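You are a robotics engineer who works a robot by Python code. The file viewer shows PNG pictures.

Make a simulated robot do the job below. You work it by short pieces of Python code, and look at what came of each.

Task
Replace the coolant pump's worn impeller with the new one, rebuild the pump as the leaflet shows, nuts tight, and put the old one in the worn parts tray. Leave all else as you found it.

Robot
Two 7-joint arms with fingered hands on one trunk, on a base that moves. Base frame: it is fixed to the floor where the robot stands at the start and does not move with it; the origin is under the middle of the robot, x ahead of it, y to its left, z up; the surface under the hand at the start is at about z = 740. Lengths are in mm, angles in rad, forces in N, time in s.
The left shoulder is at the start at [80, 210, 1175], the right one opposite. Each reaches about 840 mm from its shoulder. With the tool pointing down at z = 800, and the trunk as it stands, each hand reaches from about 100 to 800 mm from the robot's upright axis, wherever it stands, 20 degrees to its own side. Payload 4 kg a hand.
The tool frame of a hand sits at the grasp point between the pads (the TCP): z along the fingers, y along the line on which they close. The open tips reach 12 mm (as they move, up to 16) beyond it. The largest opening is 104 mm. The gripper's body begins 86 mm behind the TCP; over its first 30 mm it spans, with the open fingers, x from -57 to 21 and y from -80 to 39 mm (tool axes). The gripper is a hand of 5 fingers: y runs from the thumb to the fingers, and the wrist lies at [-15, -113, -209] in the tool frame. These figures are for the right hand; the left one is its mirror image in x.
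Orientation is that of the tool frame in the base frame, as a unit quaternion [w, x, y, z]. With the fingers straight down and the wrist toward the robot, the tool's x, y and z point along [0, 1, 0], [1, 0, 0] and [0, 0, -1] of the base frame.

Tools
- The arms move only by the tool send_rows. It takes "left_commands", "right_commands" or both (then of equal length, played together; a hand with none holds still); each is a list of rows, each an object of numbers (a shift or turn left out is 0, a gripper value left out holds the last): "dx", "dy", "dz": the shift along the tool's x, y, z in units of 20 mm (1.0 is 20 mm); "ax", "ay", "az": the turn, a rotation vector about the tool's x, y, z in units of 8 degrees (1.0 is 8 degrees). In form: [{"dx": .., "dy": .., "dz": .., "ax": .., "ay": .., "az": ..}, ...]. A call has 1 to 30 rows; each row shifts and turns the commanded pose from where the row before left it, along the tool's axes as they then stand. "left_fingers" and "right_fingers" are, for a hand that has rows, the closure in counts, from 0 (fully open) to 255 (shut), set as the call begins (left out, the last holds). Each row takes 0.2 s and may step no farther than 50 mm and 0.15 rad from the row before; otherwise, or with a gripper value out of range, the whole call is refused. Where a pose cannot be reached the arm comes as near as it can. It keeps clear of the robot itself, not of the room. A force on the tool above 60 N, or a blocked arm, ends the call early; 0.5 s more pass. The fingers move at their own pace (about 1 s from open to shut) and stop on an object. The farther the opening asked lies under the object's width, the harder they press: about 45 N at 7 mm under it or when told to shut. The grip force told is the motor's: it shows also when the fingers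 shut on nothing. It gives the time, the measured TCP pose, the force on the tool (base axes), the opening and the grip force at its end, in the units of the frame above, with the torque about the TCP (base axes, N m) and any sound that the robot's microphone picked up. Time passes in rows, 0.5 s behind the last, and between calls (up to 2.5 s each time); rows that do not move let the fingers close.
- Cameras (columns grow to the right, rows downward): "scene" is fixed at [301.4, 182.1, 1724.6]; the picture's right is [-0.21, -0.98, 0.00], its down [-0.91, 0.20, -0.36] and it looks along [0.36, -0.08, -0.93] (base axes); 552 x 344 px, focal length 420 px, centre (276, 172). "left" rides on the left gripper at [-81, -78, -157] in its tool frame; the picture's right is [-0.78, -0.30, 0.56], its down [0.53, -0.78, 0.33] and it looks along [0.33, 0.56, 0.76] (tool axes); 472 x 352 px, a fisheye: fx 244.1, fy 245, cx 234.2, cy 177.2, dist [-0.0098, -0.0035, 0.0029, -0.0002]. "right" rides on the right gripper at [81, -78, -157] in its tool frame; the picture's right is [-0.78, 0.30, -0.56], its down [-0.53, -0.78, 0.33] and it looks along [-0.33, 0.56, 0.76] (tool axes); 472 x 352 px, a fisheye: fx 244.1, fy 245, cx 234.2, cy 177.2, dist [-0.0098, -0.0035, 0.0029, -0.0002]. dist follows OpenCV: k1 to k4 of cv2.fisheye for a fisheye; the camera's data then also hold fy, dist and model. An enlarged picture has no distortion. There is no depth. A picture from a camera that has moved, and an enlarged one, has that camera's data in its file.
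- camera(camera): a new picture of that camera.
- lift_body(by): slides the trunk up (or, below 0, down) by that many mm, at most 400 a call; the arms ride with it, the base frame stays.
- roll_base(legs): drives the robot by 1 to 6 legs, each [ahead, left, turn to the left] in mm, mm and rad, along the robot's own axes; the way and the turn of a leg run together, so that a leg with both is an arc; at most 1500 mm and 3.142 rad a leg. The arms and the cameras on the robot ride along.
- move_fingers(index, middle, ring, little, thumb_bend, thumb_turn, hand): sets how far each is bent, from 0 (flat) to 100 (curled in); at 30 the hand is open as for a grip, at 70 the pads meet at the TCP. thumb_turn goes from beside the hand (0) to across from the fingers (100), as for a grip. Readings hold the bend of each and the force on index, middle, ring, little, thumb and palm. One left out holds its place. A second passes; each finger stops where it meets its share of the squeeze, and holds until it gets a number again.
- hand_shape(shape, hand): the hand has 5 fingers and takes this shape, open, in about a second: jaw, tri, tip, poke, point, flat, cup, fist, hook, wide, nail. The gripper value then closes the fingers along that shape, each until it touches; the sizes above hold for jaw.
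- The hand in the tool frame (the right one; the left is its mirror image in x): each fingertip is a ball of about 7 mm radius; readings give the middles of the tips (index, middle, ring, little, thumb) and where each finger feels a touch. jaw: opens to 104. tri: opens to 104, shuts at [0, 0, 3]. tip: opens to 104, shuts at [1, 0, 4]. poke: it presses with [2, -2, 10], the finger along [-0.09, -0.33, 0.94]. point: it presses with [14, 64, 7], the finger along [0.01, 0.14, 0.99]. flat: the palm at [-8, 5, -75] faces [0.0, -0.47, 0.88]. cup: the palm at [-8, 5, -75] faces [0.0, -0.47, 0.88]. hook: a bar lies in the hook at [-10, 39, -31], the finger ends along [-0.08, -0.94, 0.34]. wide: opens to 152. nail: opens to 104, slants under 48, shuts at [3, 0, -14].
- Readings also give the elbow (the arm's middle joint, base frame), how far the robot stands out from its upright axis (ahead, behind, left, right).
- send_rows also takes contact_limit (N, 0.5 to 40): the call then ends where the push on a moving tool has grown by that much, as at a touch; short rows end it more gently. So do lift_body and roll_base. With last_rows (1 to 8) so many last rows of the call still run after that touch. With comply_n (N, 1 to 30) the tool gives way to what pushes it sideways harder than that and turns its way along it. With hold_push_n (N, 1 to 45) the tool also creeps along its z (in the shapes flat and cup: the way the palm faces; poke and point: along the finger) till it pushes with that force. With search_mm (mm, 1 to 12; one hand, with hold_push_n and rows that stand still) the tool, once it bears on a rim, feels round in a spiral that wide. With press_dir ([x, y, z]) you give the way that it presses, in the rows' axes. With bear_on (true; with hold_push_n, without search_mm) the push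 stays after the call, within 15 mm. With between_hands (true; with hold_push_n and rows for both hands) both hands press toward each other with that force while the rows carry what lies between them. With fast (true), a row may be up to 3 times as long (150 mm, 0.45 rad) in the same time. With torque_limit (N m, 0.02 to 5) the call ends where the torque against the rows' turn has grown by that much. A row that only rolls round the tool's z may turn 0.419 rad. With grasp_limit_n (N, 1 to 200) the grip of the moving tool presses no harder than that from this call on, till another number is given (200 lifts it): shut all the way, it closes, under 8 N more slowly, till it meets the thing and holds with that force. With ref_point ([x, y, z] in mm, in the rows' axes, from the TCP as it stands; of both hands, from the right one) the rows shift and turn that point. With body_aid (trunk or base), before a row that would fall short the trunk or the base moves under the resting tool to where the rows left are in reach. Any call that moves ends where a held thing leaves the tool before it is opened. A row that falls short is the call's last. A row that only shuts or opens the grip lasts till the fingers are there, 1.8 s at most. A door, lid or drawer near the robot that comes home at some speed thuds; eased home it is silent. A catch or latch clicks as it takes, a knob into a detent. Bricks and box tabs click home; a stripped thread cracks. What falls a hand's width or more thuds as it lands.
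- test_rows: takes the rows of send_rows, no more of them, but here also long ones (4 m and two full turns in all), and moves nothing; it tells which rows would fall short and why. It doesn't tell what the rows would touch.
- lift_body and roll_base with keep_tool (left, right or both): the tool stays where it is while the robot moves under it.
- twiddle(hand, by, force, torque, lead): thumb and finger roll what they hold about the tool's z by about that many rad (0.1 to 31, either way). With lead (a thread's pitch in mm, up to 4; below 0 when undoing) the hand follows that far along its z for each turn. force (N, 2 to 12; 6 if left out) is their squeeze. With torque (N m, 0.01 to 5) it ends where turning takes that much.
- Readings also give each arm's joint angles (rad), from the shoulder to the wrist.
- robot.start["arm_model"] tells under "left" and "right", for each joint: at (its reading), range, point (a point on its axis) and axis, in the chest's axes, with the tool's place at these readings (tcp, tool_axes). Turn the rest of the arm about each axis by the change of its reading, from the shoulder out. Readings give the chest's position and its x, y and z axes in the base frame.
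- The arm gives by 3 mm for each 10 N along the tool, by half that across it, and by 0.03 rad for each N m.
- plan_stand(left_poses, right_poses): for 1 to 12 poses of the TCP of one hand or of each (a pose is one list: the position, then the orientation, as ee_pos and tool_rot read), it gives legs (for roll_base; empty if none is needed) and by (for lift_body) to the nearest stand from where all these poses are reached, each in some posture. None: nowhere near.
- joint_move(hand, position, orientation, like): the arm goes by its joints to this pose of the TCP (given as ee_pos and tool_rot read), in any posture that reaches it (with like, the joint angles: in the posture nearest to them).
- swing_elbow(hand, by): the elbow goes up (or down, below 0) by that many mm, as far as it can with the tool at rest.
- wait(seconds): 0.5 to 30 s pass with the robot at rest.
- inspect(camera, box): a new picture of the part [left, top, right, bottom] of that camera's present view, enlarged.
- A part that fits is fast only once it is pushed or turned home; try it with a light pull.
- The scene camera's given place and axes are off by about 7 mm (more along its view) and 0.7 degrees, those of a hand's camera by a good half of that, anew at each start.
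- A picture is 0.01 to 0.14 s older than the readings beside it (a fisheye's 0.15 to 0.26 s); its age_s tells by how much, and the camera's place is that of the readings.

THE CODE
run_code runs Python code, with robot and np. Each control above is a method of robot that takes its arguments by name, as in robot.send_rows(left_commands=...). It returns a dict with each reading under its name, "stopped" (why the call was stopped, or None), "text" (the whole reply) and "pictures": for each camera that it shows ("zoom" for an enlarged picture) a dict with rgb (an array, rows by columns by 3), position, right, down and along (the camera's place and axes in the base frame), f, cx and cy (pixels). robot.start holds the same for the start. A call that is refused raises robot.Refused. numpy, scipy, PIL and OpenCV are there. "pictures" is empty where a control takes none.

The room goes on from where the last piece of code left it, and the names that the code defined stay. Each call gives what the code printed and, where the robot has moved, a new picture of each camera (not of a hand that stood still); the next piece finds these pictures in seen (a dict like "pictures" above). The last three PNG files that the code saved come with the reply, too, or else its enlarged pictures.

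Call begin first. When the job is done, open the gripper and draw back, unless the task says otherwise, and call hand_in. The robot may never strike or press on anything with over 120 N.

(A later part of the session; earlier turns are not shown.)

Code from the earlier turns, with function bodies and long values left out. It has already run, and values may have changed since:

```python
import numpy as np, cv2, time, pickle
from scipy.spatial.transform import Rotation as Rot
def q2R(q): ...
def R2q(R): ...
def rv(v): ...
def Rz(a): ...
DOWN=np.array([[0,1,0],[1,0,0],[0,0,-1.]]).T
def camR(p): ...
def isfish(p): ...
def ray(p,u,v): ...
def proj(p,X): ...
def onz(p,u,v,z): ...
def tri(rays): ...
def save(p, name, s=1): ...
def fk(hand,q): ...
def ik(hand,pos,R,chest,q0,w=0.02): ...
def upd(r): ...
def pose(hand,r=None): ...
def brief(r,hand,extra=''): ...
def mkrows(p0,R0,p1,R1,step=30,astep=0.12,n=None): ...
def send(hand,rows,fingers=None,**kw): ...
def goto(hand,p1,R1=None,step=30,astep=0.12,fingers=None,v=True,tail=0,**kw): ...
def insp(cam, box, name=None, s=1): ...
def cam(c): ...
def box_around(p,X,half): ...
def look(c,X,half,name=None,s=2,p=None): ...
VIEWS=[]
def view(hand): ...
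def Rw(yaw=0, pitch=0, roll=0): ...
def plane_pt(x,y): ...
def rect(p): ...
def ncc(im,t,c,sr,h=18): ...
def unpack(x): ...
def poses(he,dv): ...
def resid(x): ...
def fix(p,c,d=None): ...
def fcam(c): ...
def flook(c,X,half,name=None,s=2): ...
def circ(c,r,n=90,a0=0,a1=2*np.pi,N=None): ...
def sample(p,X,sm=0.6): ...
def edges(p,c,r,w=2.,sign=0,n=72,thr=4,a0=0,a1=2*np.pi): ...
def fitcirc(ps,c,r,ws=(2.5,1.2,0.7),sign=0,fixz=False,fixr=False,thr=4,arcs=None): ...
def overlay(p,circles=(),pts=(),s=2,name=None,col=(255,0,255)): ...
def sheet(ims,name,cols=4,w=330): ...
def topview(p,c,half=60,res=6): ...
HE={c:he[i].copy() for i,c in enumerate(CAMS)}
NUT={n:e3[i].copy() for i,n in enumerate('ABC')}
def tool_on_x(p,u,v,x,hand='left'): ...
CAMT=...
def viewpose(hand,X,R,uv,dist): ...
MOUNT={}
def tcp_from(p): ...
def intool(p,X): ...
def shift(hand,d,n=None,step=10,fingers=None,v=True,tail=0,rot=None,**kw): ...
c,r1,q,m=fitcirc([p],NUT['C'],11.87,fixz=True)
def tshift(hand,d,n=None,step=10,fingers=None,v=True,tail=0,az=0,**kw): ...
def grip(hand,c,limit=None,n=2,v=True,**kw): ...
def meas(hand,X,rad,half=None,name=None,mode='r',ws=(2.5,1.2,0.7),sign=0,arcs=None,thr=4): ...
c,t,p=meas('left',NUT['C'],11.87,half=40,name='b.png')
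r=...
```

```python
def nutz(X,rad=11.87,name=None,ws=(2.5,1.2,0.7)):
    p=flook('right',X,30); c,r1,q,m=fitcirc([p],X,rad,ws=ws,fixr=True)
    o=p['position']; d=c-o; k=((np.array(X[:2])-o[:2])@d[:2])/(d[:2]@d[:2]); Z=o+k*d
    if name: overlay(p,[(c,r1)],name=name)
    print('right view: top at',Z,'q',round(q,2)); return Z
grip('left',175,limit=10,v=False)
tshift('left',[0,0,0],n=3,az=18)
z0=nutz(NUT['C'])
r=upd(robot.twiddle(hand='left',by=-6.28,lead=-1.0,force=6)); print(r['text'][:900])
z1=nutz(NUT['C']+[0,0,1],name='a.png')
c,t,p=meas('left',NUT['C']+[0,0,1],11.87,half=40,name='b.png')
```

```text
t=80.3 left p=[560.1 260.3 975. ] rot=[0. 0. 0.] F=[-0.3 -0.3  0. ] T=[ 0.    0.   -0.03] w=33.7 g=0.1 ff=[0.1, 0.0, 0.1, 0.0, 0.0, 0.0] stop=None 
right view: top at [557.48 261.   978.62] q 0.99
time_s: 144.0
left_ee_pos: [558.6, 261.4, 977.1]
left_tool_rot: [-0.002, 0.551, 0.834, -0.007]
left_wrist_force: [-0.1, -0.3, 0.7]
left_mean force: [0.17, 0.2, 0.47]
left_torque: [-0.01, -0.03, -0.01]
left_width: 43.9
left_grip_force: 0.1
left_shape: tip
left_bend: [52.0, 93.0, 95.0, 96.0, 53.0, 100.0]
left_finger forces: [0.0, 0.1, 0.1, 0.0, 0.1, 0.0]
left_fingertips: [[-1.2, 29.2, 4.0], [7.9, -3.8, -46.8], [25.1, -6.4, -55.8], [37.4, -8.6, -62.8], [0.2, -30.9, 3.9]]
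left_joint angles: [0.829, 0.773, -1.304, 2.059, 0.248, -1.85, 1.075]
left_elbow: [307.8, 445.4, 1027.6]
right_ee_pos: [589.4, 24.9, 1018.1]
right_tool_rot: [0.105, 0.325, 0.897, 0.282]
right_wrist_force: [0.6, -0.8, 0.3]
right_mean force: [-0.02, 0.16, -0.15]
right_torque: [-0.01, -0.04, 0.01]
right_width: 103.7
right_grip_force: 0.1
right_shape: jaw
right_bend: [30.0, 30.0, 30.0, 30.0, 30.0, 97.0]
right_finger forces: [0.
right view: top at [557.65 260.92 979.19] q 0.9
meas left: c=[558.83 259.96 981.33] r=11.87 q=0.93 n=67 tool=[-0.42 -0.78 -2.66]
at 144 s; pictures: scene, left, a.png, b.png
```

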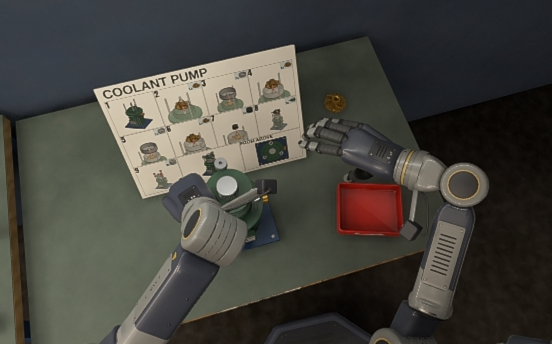

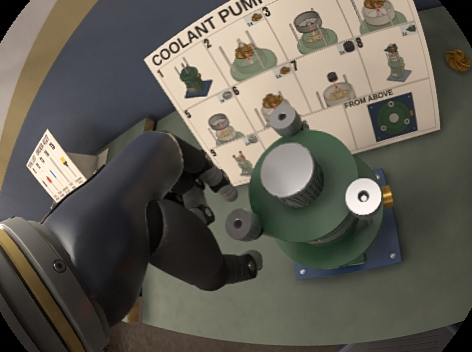

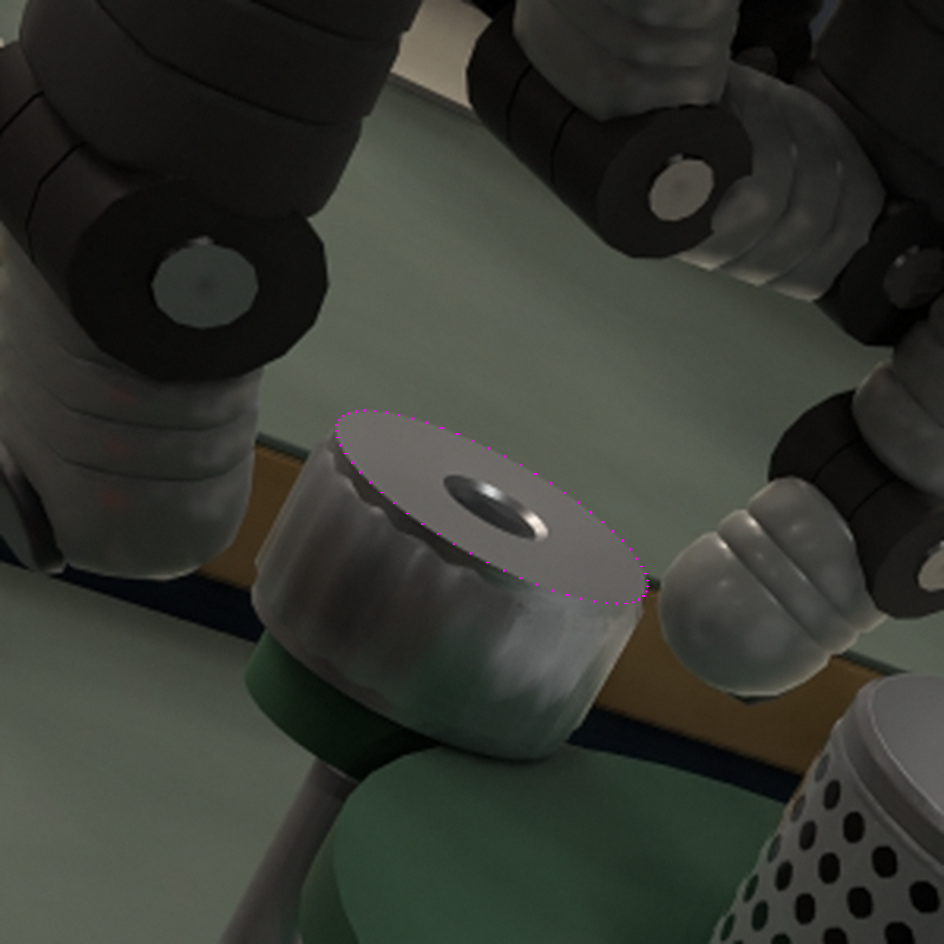

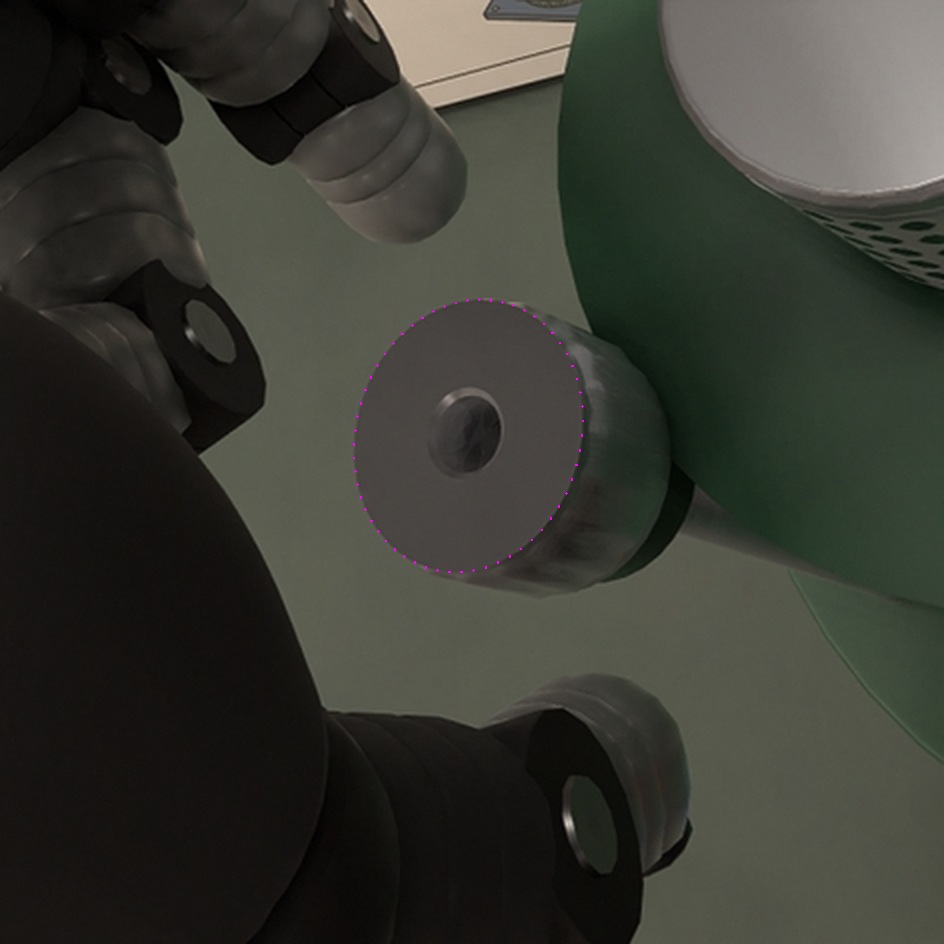

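```python
print(r['text'][900:]); print([k for k in r.keys()])
```

```text
0, 0.1, 0.0, 0.0, 0.0, 0.0]
right_fingertips: [[5.9, 58.2, 2.7], [-10.1, 58.9, 4.1], [-27.9, 59.0, 0.0], [-43.2, 56.9, -19.2], [0.3, -60.0, 2.0]]
right_joint angles: [-1.025, 0.463, 1.295, 1.953, 0.691, -1.524, -1.072]
right_elbow: [234.9, -22.1, 975.5]
trunk travel left (down, up): [-622.0, 218.0]
robot x, y, heading: [102.9, 69.0, -0.003]
stands out: [552.0, 270.0, 448.0, 298.0]
chest position: [106.5, 71.0, 1246.6]
chest axes: [[1.0, 0.0, -0.0021], [0.0, 1.0, -0.0006], [0.0021, 0.0006, 1.0]]
fingers rolled: -4.625
strokes: 6
['stopped', 'text', 'time_s', 'left_ee_pos', 'left_tool_rot', 'left_wrist_force', 'left_mean force', 'left_torque', 'left_width', 'left_grip_force', 'left_shape', 'left_bend', 'left_finger forces', 'left_fingertips', 'left_joint angles', 'left_elbow', 'right_ee_pos', 'right_tool_rot', 'right_wrist_force', 'right_mean force', 'right_torque', 'right_width', 'right_grip_force', 'right_shape', 'right_bend', 'right_finger forces', 'right_fingertips', 'right_joint angles', 'right_elbow', 'trunk travel left (down, up)', 'robot x, y, heading', 'stands out', 'chest position', 'chest axes', 'fingers rolled', 'strokes', 'pictures']
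at 144 s; pictures: none, as the robot has not moved
```

```python
def yaw(hand): return float(np.degrees(Rot.from_matrix(pose(hand)[1]@DOWN.T).as_rotvec()[2]))
def tw(hand,**kw):
    t=time.time(); r=upd(robot.twiddle(hand=hand,**kw)); brief(r,hand,'tw'); print('   rolled',r.get('fingers rolled'),'strokes',r.get('strokes'),'wall',round(time.time()-t),[ (k,r[k]) for k in r if k not in KEYS0]); return r
KEYS0=set(r.keys())
r=tw('left',by=-31,lead=-1.0,force=6)
z1=nutz(NUT['C']+[0,0,2],name='a.png')
```

```text
tw t=218.7 left p=[554.9 274.8 988.3] rot=[-0.24  0.73 13.97] F=[-0.6  0.3  1.4] T=[ 0.01  0.01 -0.03] w=0.0 g=4.4 ff=[0.0, 0.0, 0.0, 0.0, 0.0, 0.0] stop=the grip shut on nothing 
   rolled -9.983 strokes 7 wall 111 []
right view: top at [557.6  260.95 980.54] q 0.82
at 219 s; pictures: scene, left, a.png
```

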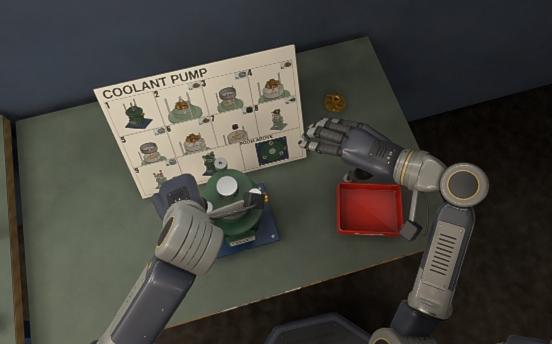

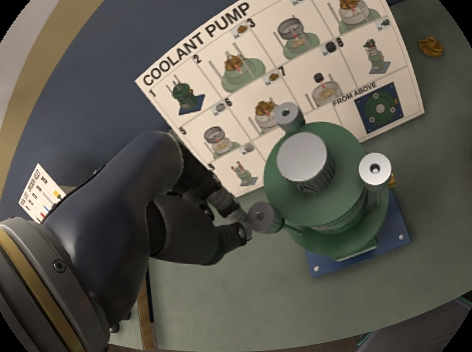

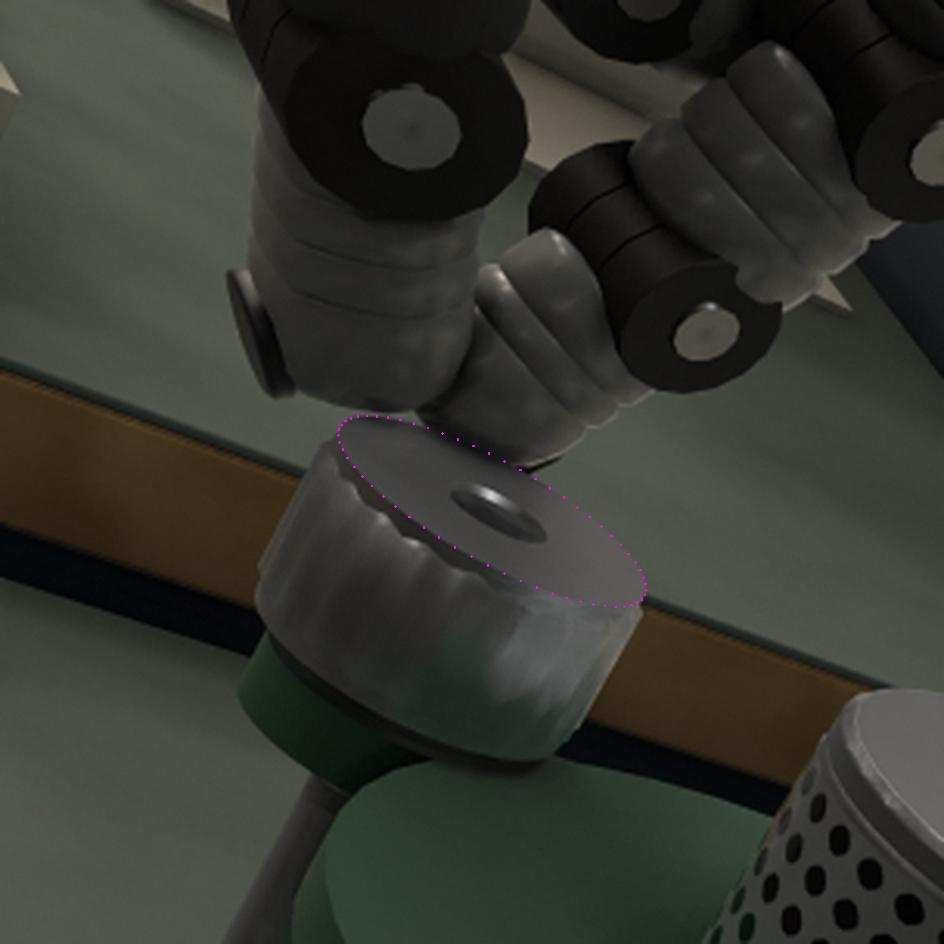

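```python
def centre(hand,X,rad,want,tol=0.35,it=3,v=False,**kw):
    """put circle X at tool position want; returns world circle estimate"""
    for i in range(it):
        p=flook(hand,X,max(rad*2.3,26))
        c,r1,q,m=fitcirc([p],X,rad,ws=(3,1.5,0.7),fixr=True,**kw)
        if q<0.55: overlay(p,[(c,r1)],name='bad.png'); raise Exception(f'bad fit {q} {c}')
        e=intool(p,c)-np.array(want)
        if v: print('   centre',c,e,round(q,2))
        if np.abs(e).max()<tol: break
        r=tshift(hand,e,v=False,**({'contact_limit':5} if np.linalg.norm(e)>4 else {}))
        if r['stopped']: raise Exception(r['stopped'])
        if np.abs(e).max()<1.0: break
    return c,e
def turn(hand,deg,rise=0,fingers=None,stepdeg=16,tail=0,**kw):
    """deg>0: anticlockwise seen from above"""
    n=int(np.ceil(abs(deg)/stepdeg)); rows=[dict(az=-deg/n/8) for i in range(n)]
    if rise: rows.append(dict(dz=-rise/20))
    return send(hand,rows+[dict(dx=0)]*tail,fingers,**kw)
shift('left',[0,0,15]); grip('left',170,limit=8)
X=NUT['C']+[0,0,1.9]
goto('left',X+[0,0,20],Rw(-5))
centre('left',X,11.95,[0.3,0,20],v=True)
centre('left',X,11.95,[0.3,0,-3.5],v=True)
def stroke(hand,deg,pitch=1.0,force=8,opn=172):
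    r=grip(hand,255,limit=force,v=False,n=2); f0=np.array(r[hand+'_mean force']); w=r[hand+'_width']
    if not 17<w<28: raise Exception(f'width {w}')
    r=turn(hand,deg,rise=pitch*deg/360,tail=2); f1=np.array(r[hand+'_mean force']); T=r[hand+'_torque']
    if r['stopped']: raise Exception(r['stopped'])
    print('  stroke w',w,r[hand+'_width'],'F0',f0,'F1',f1,'T',T,'yaw',round(yaw(hand)),pose(hand)[0])
    return r
def back(hand,deg,opn=172):
    grip(hand,opn,v=False,n=1); r=turn(hand,-deg,stepdeg=22)
    if r['stopped']: raise Exception(r['stopped'])
t=time.time()
for i in range(3):
    stroke('left',72)
    if i==0: flook('right',X,60,'b.png'); save(cam('scene'),'c.png',2)
    back('left',72)
    centre('left',X,11.95,[0.3,0,-3.5],v=True,tol=0.6)
print(time.time()-t)
nutz(X+[0,0,0.6],name='a.png')
```

```text
t=219.6 left p=[ 554.4  275.3 1003.9] rot=[-0.24  0.73 13.97] F=[0.4 0.7 0.1] T=[-0.01  0.02 -0.03] w=0.0 g=10.0 ff=[0.0, 0.0, 0.0, 0.0, 0.1, 0.1] stop=None 
grip t=221.2 left p=[ 554.3  275.3 1004.3] rot=[-0.24  0.73 13.97] F=[ 0.1 -1.3  0.7] T=[-0.01  0.    0.02] w=34.7 g=0.1 ff=[0.1, 0.1, 0.0, 0.0, 0.0, 0.1] stop=None 
   tips [[0.5, 23.8, 4.7], [9.2, -4.3, -47.1], [24.7, -7.3, -55.6], [36.6, -9.7, -62.2], [0.2, -25.0, 3.7]]
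 t=222.3 left p=[ 558.5  260.5 1001.2] rot=[ 0.16  0.   -5.19] F=[-0.3 -0.9 -0.5] T=[0.   0.02 0.03] w=34.7 g=0.1 ff=[0.0, 0.0, 0.0, 0.0, 0.0, 0.0] stop=None 
   centre [559.31 258.8  981.43] [-0.64 -0.14  0.53] 0.8
   centre [560.29 261.56 982.28] [ 0.43 -1.06 22.43] 0.85
   centre [558.64 260.7  978.61] [1.63 0.86 2.72] 0.88
   centre [559.63 261.4  979.94] [-0.18  0.69 -1.28] 0.9
  stroke w 20.1 20.2 F0 [-0.69  0.27  0.01] F1 [-5.78  1.29  0.24] T [0.01, 0.03, -0.03] yaw 67 [557.  260.4 976.2]
   centre [559.92 259.12 982.16] [-1.24  0.29 -0.97] 0.84
   centre [559.24 260.62 981.48] [-0.33 -1.51 -0.39] 0.83
   centre [558.13 260.36 982.36] [0.58 0.31 0.32] 0.84
  stroke w 19.3 17.9 F0 [ 0.18 -0.17 -0.1 ] F1 [-1.28  0.46  0.03] T [-0.02, 0.0, -0.03] yaw 67 [559.4 259.5 978.3]
   centre [561.33 260.87 983.33] [ 0.93  1.63 -0.36] 0.84
   centre [559.25 261.12 981.63] [ 0.06 -0.77  1.42] 0.85
   centre [559.16 261.81 981.46] [-0.47 -1.33  0.97] 0.87
  stroke w 17.4 17.6 F0 [ 1.14  0.43 -0.02] F1 [ 0.1   1.18 -0.22] T [0.01, -0.02, 0.0] yaw 67 [557.3 261.1 975.2]
   centre [559.89 260.69 981.26] [-0.09  1.75 -1.22] 0.88
   centre [560.67 260.69 982.37] [ 0.17 -0.23 -0.04] 0.85
81.1370062828064
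right view: top at [558.09 260.73 981.4 ] q 0.97
at 249 s; pictures: scene, left, b.png, c.png, a.png
```

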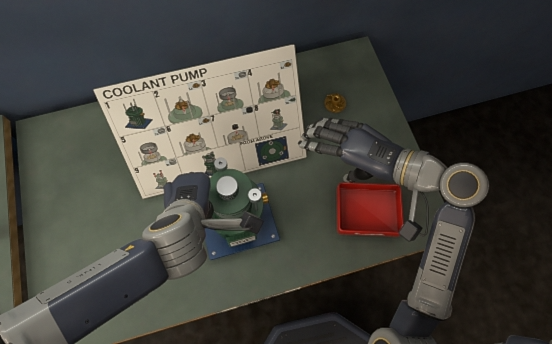

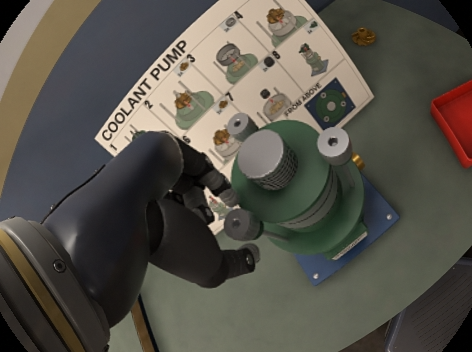

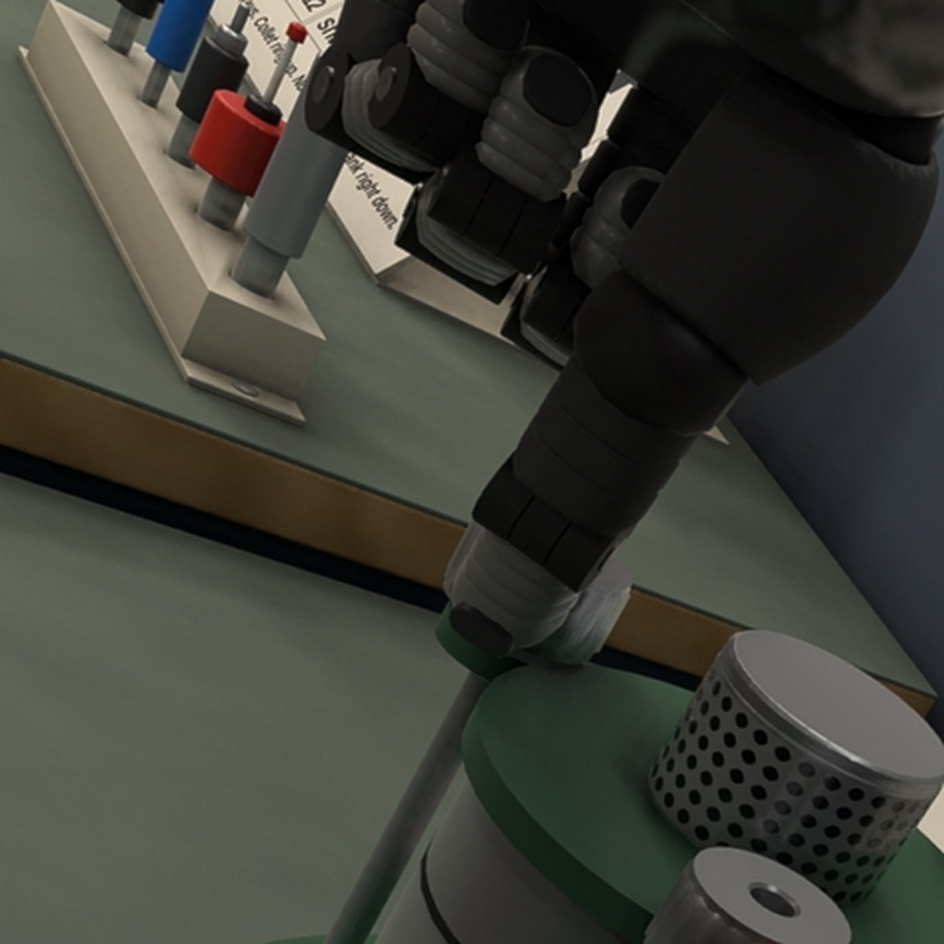

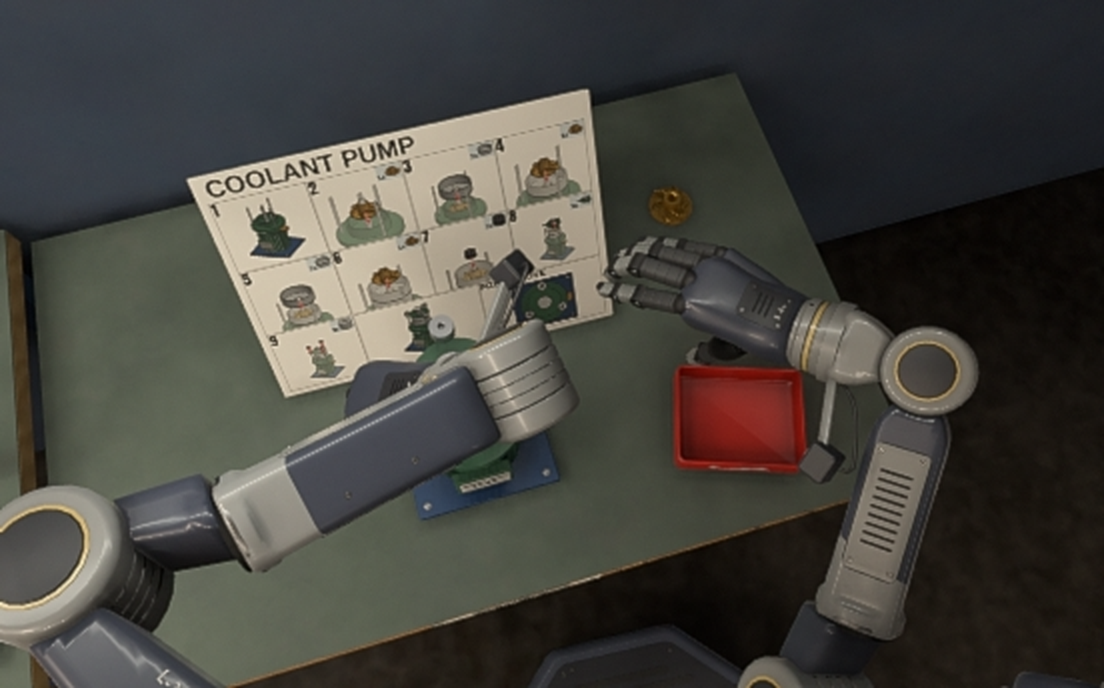

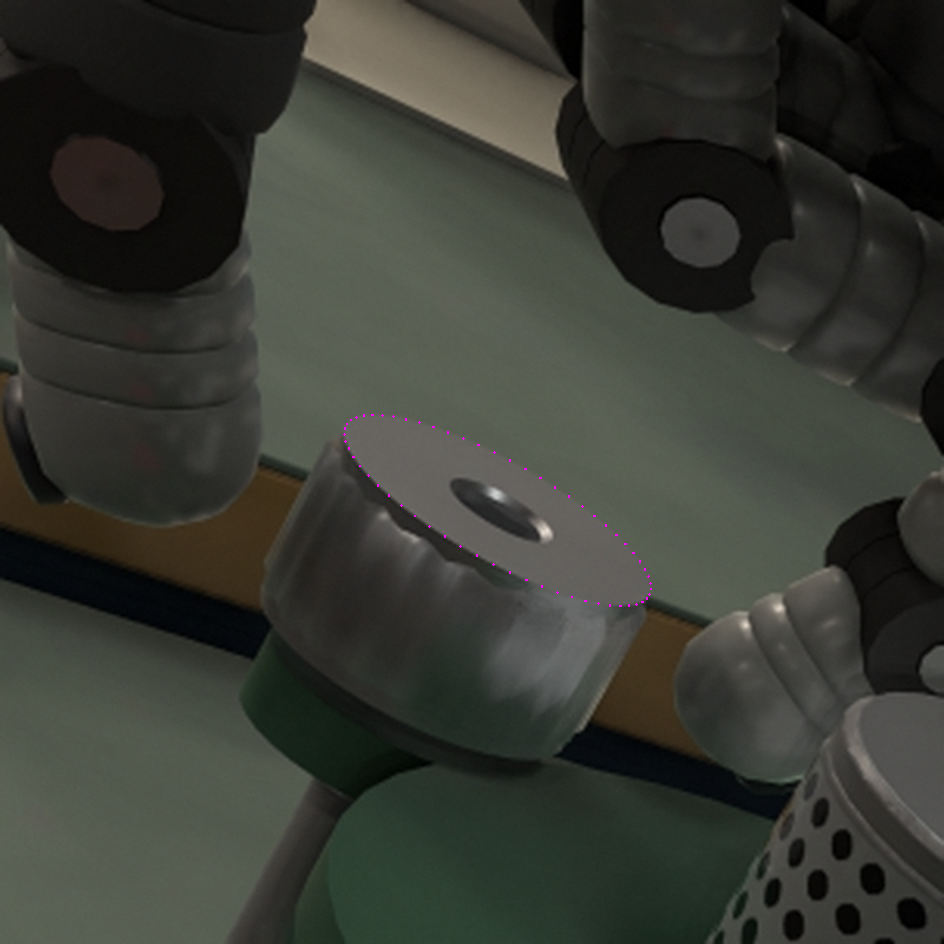

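```python
X=NUT['C']+[0,0,2.7]
for i in range(3):
    upd(robot.wait(seconds=0.5)); c,t,p=meas('left',X,11.95,half=26+i,name='a.png')
print(tcp_from(p)[0],pose('left')[0])
for d in ([1,0,0],[-1,0,0],[0,1,0],[0,-1,0],[0,0,-1],[0,0,1]):
    tshift('left',d,v=False,tail=2); print(d,end=' '); c,t,p=meas('left',X,11.95,half=27)
r=grip('left',255,limit=8); print(r['left_touch'],r['left_bend'])
c,t,p=meas('left',X,11.95,half=40,name='b.png'); flook('right',X,35,'c.png');
```

```text
meas left: c=[559.73 260.83 982.11] r=11.95 q=0.89 n=70 tool=[ 0.55 -1.23 -3.16]
meas left: c=[560.03 260.85 981.79] r=11.95 q=0.91 n=69 tool=[ 0.69 -0.93 -2.95]
meas left: c=[559.87 260.78 981.93] r=11.95 q=0.83 n=70 tool=[ 0.61 -1.07 -3.1 ]
[560.89 260.09 978.83] [560.3 259.3 977.6]
[1, 0, 0] meas left: c=[558.49 261.13 981.04] r=11.95 q=0.89 n=70 tool=[-0.35 -0.98 -3.62]
[-1, 0, 0] meas left: c=[561.2  259.99 983.15] r=11.95 q=0.86 n=69 tool=[-0.05 -0.82 -3.55]
[0, 1, 0] meas left: c=[561.26 260.31 982.93] r=11.95 q=0.90 n=69 tool=[ 0.2  -0.75 -3.46]
[0, -1, 0] meas left: c=[561.21 260.23 983.06] r=11.95 q=0.88 n=72 tool=[ 0.12 -0.81 -3.58]
[0, 0, -1] meas left: c=[561.14 260.17 983.14] r=11.95 q=0.83 n=66 tool=[ 0.06 -0.87 -3.66]
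[0, 0, 1] meas left: c=[560.01 260.16 981.37] r=11.95 q=0.90 n=69 tool=[ 0.51 -0.4  -3.15]
grip t=256.2 left p=[559.4 260.  977.7] rot=[ 0.08  0.08 -4.94] F=[-0.6  0.1  0.1] T=[-0.04  0.01  0.06] w=17.8 g=8.3 ff=[7.0, 0.0, 0.0, 0.0, 7.0, 0.0] stop=None 
   tips [[-1.3, 15.0, 4.1], [8.8, -3.9, -53.4], [25.0, -7.0, -61.9], [36.2, -8.4, -68.0], [0.2, -16.8, 3.0]]
[[-0.4, 10.1, 4.1], None, None, None, [0.4, -12.0, 2.4]] [64.0, 97.0, 100.0, 100.0, 62.0, 100.0]
meas left: c=[559.95 259.86 982.03] r=11.95 q=0.91 n=66 tool=[ 0.22 -0.44 -3.91]
at 256 s; pictures: scene, left, a.png, b.png, c.png
```

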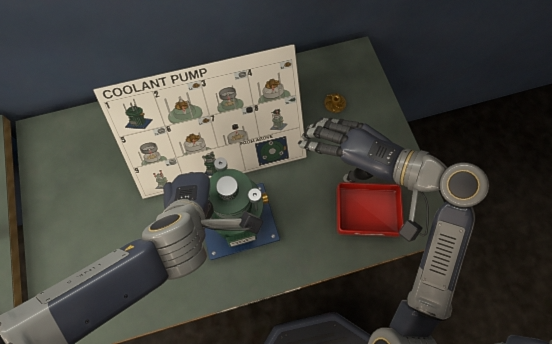

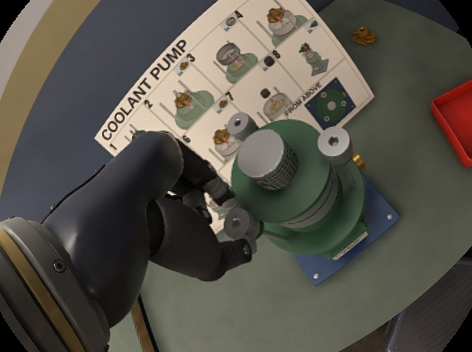

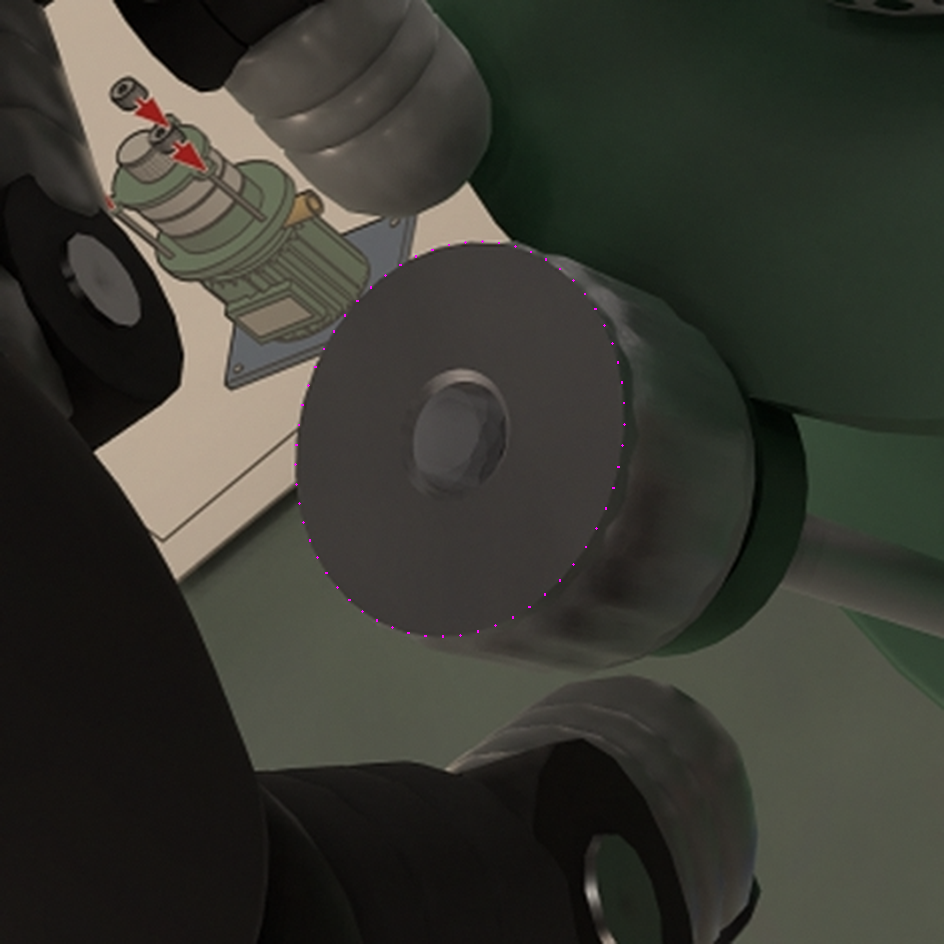

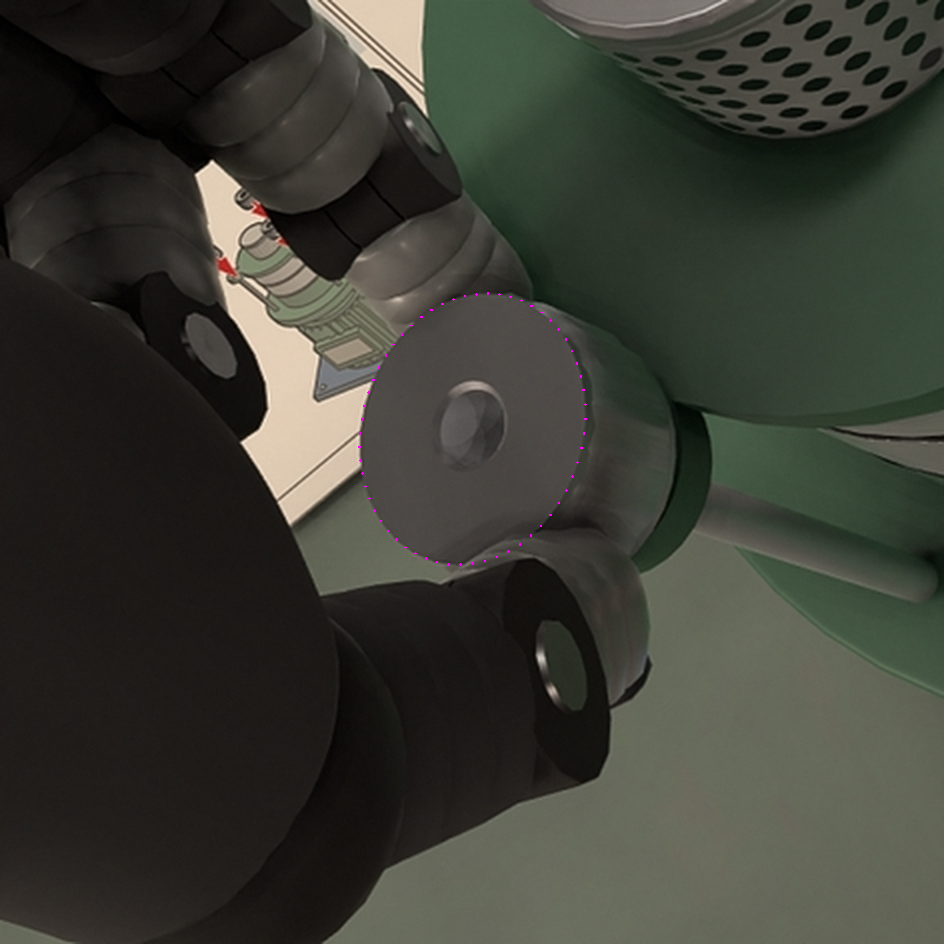

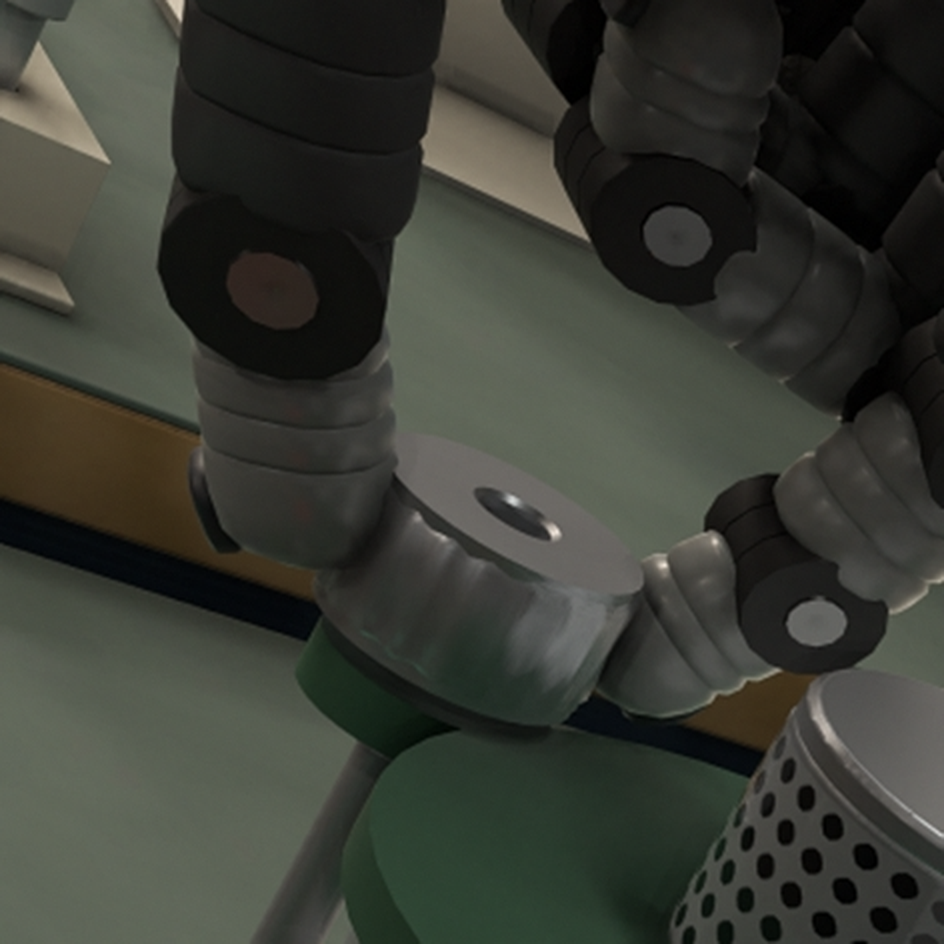

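```python
def still(n=2): return [dict(dx=0)]*n
def rot_rows(deg,stepdeg=16):
    n=int(np.ceil(abs(deg)/stepdeg)); return [dict(az=-deg/n/8) for i in range(n)]
def undo_stroke(hand,deg,pull=2.5,force=8,opn=172,pitch=1.0,wr=(15,28)):
    r=grip(hand,255,limit=force,v=False,n=1); w=r[hand+'_width']; f0=np.array(r[hand+'_mean force'] if hand+'_mean force' in r else r[hand+'_wrist_force'])
    if not wr[0]<w<wr[1]: raise Exception(f'width {w}')
    r=send(hand,rot_rows(deg)+[dict(dz=-pull/20)]+still(4)); f1=np.array(r[hand+'_mean force'])
    if r['stopped']: raise Exception(r['stopped'])
    print('  w',w,r[hand+'_width'],'F0',f0,'F1',f1,'T',r[hand+'_torque'],'yaw',round(yaw(hand)),pose(hand)[0])
    return f1
def undo_back(hand,deg,pull=2.5,opn=172,pitch=1.0):
    r=send(hand,[dict(dz=(pull-pitch*abs(deg)/360)/20)])
    grip(hand,opn,v=False,n=1); r=send(hand,rot_rows(-deg,22)+still(1))
    if r['stopped']: raise Exception(r['stopped'])
t=time.time()
for i in range(5):
    f=undo_stroke('left',72)
    if f[2]>-1.0: print('maybe free'); break
    undo_back('left',72)
    if i%2==0: c,e=centre('left',X+[0,0,0.2*i],11.95,[0.3,-0.3,-3.5],v=True,tol=1.3,it=1)
print(time.time()-t)
nutz(X+[0,0,1],name='a.png')
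```

```text
w 17.8 17.6 F0 [-0.35 -0.11 -0.09] F1 [-2.42  1.43 -4.76] T [0.0, 0.03, 0.02] yaw 67 [558.6 260.3 978.8]
   centre [559.9  261.13 981.51] [ 0.9  -0.03  0.47] 0.83
  w 17.5 16.1 F0 [0.01 0.07 0.39] F1 [ 0.35  2.25 -3.42] T [0.02, -0.01, -0.06] yaw 67 [560.5 261.  978.1]
  w 19.9 18.1 F0 [ 0.24 -0.12  0.12] F1 [-1.91  0.45 -0.31] T [0.01, -0.02, 0.02] yaw 67 [559.8 260.4 979.3]
maybe free
18.47635507583618
right view: top at [560.04 259.86 983.37] q 0.44
at 273 s; pictures: scene, left, a.png
```

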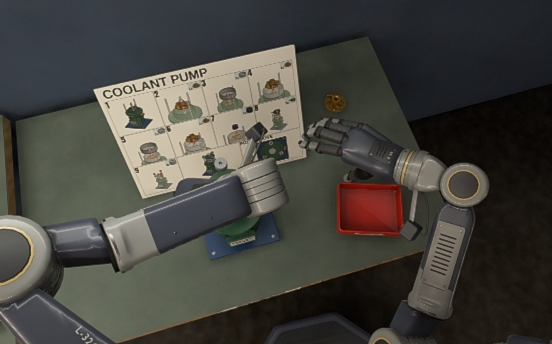

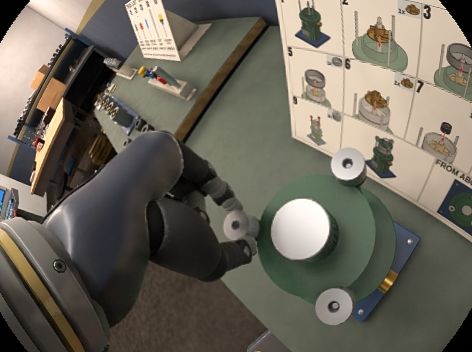

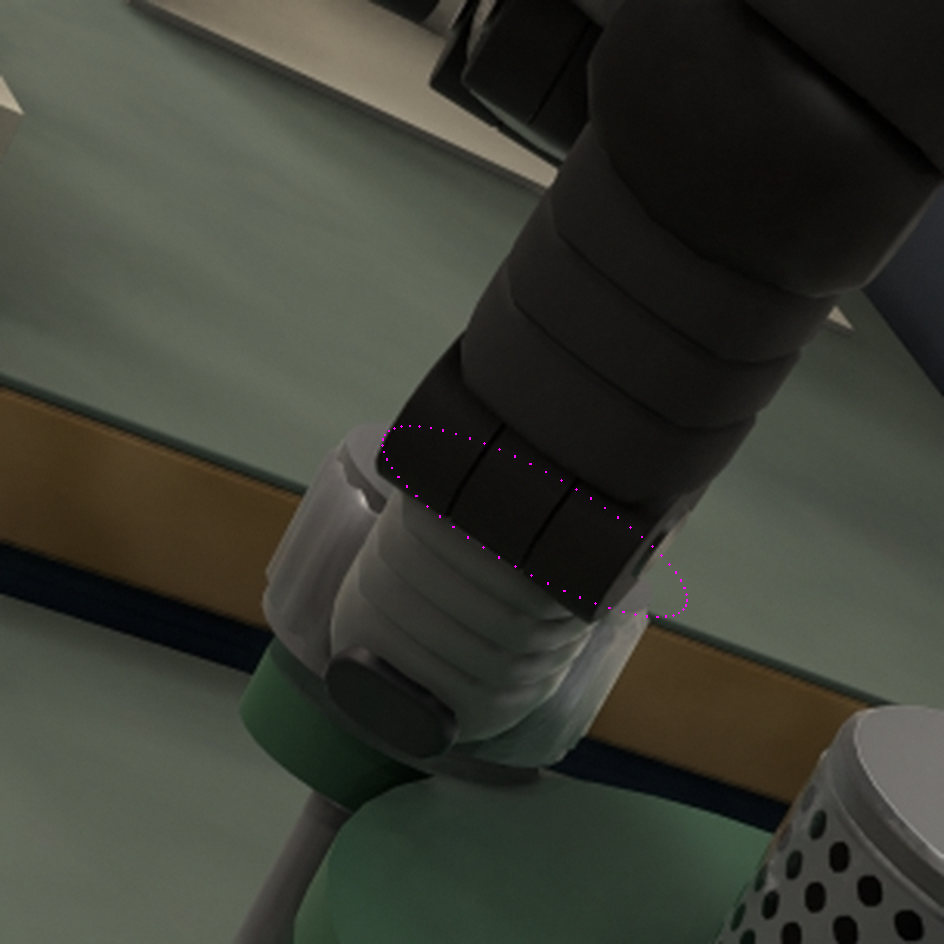

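```python
for i in range(2):
    r=send('left',[dict(dz=-1.2/20)]+still(4)); print(r['left_mean force'],pose('left')[0],r['left_width'])
    c,t,p=meas('left',X+[0,0,1],11.95,half=30,name='b.png')
    if r['left_mean force'][2]<-2: break
flook('right',X,30,'a.png');
```

```text
[-0.74, 0.38, -3.36] [560.2 260.7 980.9] 17.6
meas left: c=[557.14 260.51 981.64] r=11.95 q=0.87 n=63 tool=[ 1.49 -0.2  -1.09]
at 274 s; pictures: scene, b.png, a.png
```

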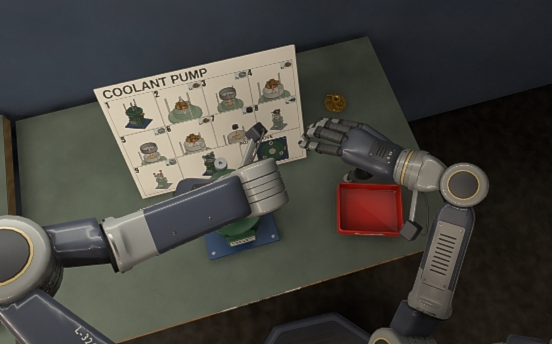

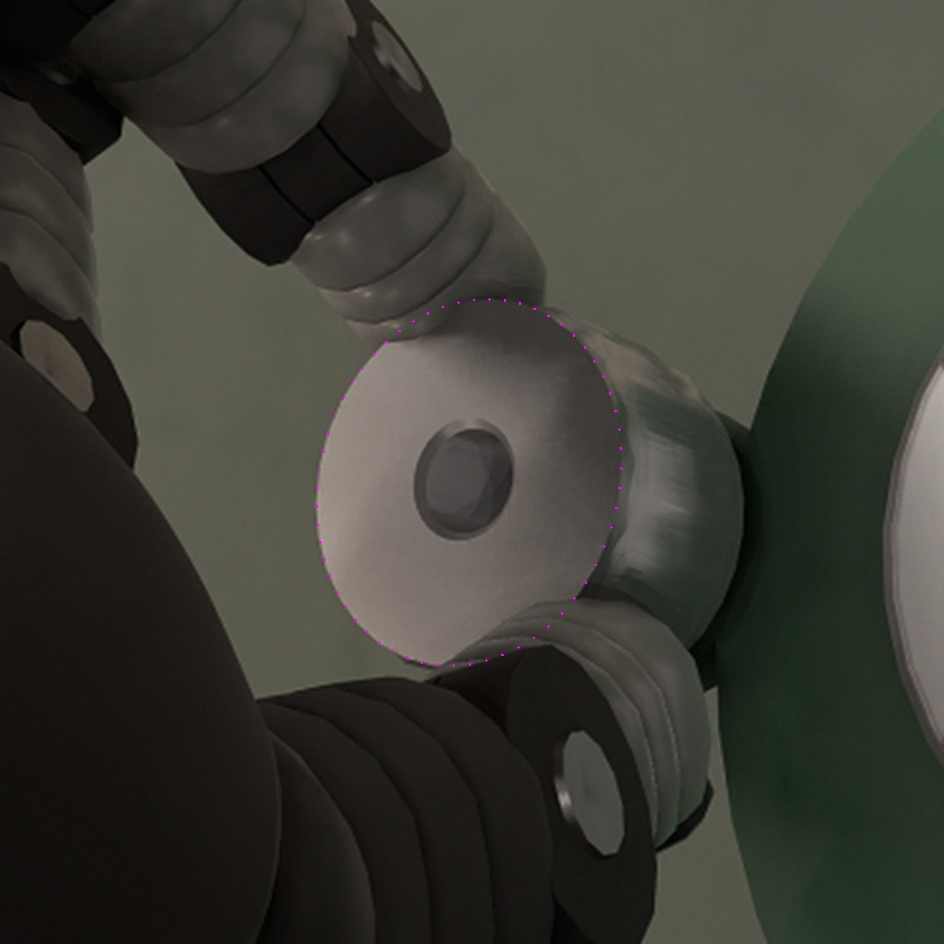

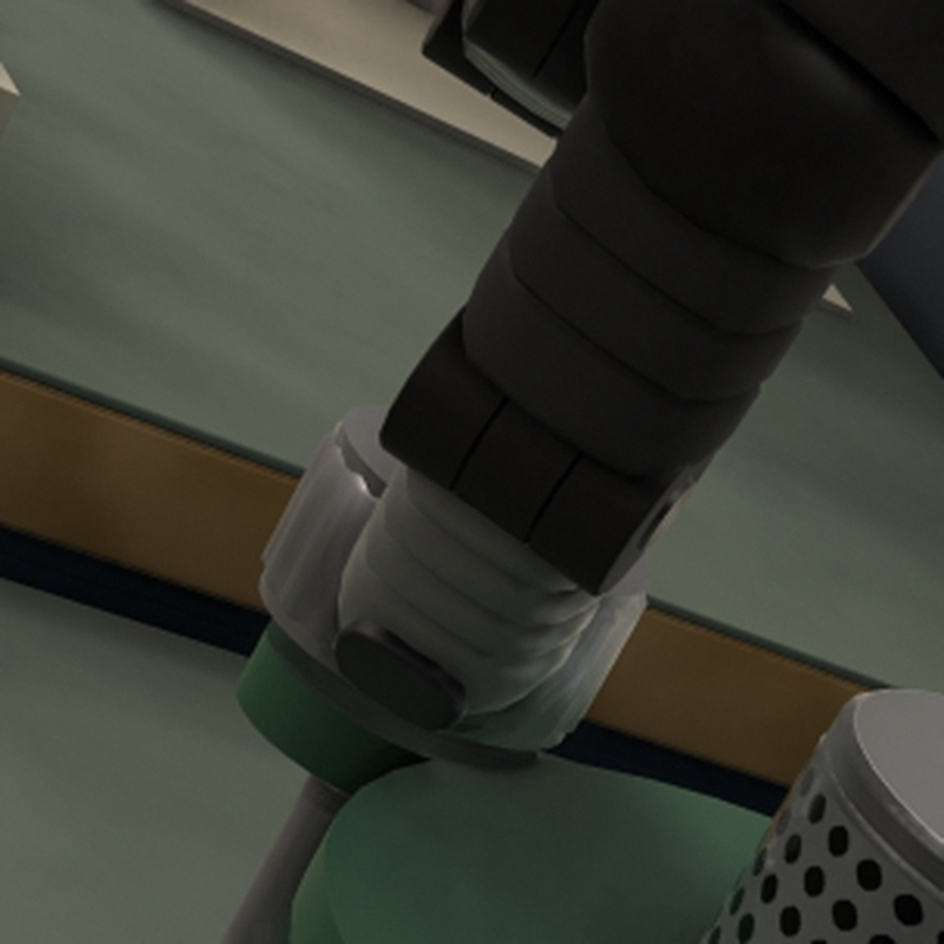

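```python
def unscrew(hand,X,deg,nmax,rad=11.95,want=(0.3,-0.3,-3.8),force=8,opn=172,pitch=1.0,wr=(15,28),**kw):
    X=np.array(X,float)
    for i in range(nmax):
        c,e=centre(hand,X,rad,want,tol=1.3,it=1,**kw); X[2]=0.6*X[2]+0.4*c[2]
        r=grip(hand,255,limit=force,v=False,n=1); w=r[hand+'_width']
        if not wr[0]<w<wr[1]: raise Exception(f'width {w}')
        tot=3.0; r=send(hand,rot_rows(deg)+[dict(dz=-tot/20)]+still(3)); f=np.array(r[hand+'_mean force'])
        if r['stopped']: raise Exception(r['stopped'])
        while f[2]>-1.8 and tot<7:
            r=send(hand,[dict(dz=-1.5/20)]+still(3)); f=np.array(r[hand+'_mean force']); tot+=1.5
        print(i,'c',c,'e',e,'w',w,r[hand+'_width'],'pull',tot,'F',f,'Tz',r[hand+'_torque'][2])
        if f[2]>-1.8: print('FREE'); return True,X
        undo_back(hand,deg,pull=tot,opn=opn,pitch=pitch)
    return False,X
undo_back('left',72,pull=3.7)
t=time.time()
free,X=unscrew('left',NUT['C']+[0,0,3.3],72,18); print(time.time()-t,X)
flook('right',X,35,'a.png'); flook('left',X,35,'b.png');
```

```text
0 c [560.65 261.77 981.75] e [-0.48 -0.41  0.43] w 20.0 18.5 pull 3.0 F [-0.24  1.55 -5.14] Tz 0.0
1 c [560.17 260.49 982.32] e [ 0.26 -0.67  0.7 ] w 19.5 17.1 pull 3.0 F [-1.18  1.37 -3.22] Tz 0.0
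2 c [561.24 259.89 981.72] e [ 0.27 -0.33  1.83] w 17.4 17.2 pull 3.0 F [-0.39  1.44 -3.97] Tz 0.01
3 c [560.46 260.26 983.25] e [-0.54  1.12 -1.52] w 16.8 16.8 pull 3.0 F [-1.71  0.9  -2.81] Tz -0.04
4 c [560.53 260.67 983.63] e [ 0.99 -1.26 -0.38] w 19.3 17.2 pull 7.5 F [-0.05  0.03 -0.41] Tz 0.01
FREE
55.06551480293274 [558.38 260.61 982.98]
at 313 s; pictures: scene, left, a.png, b.png
```

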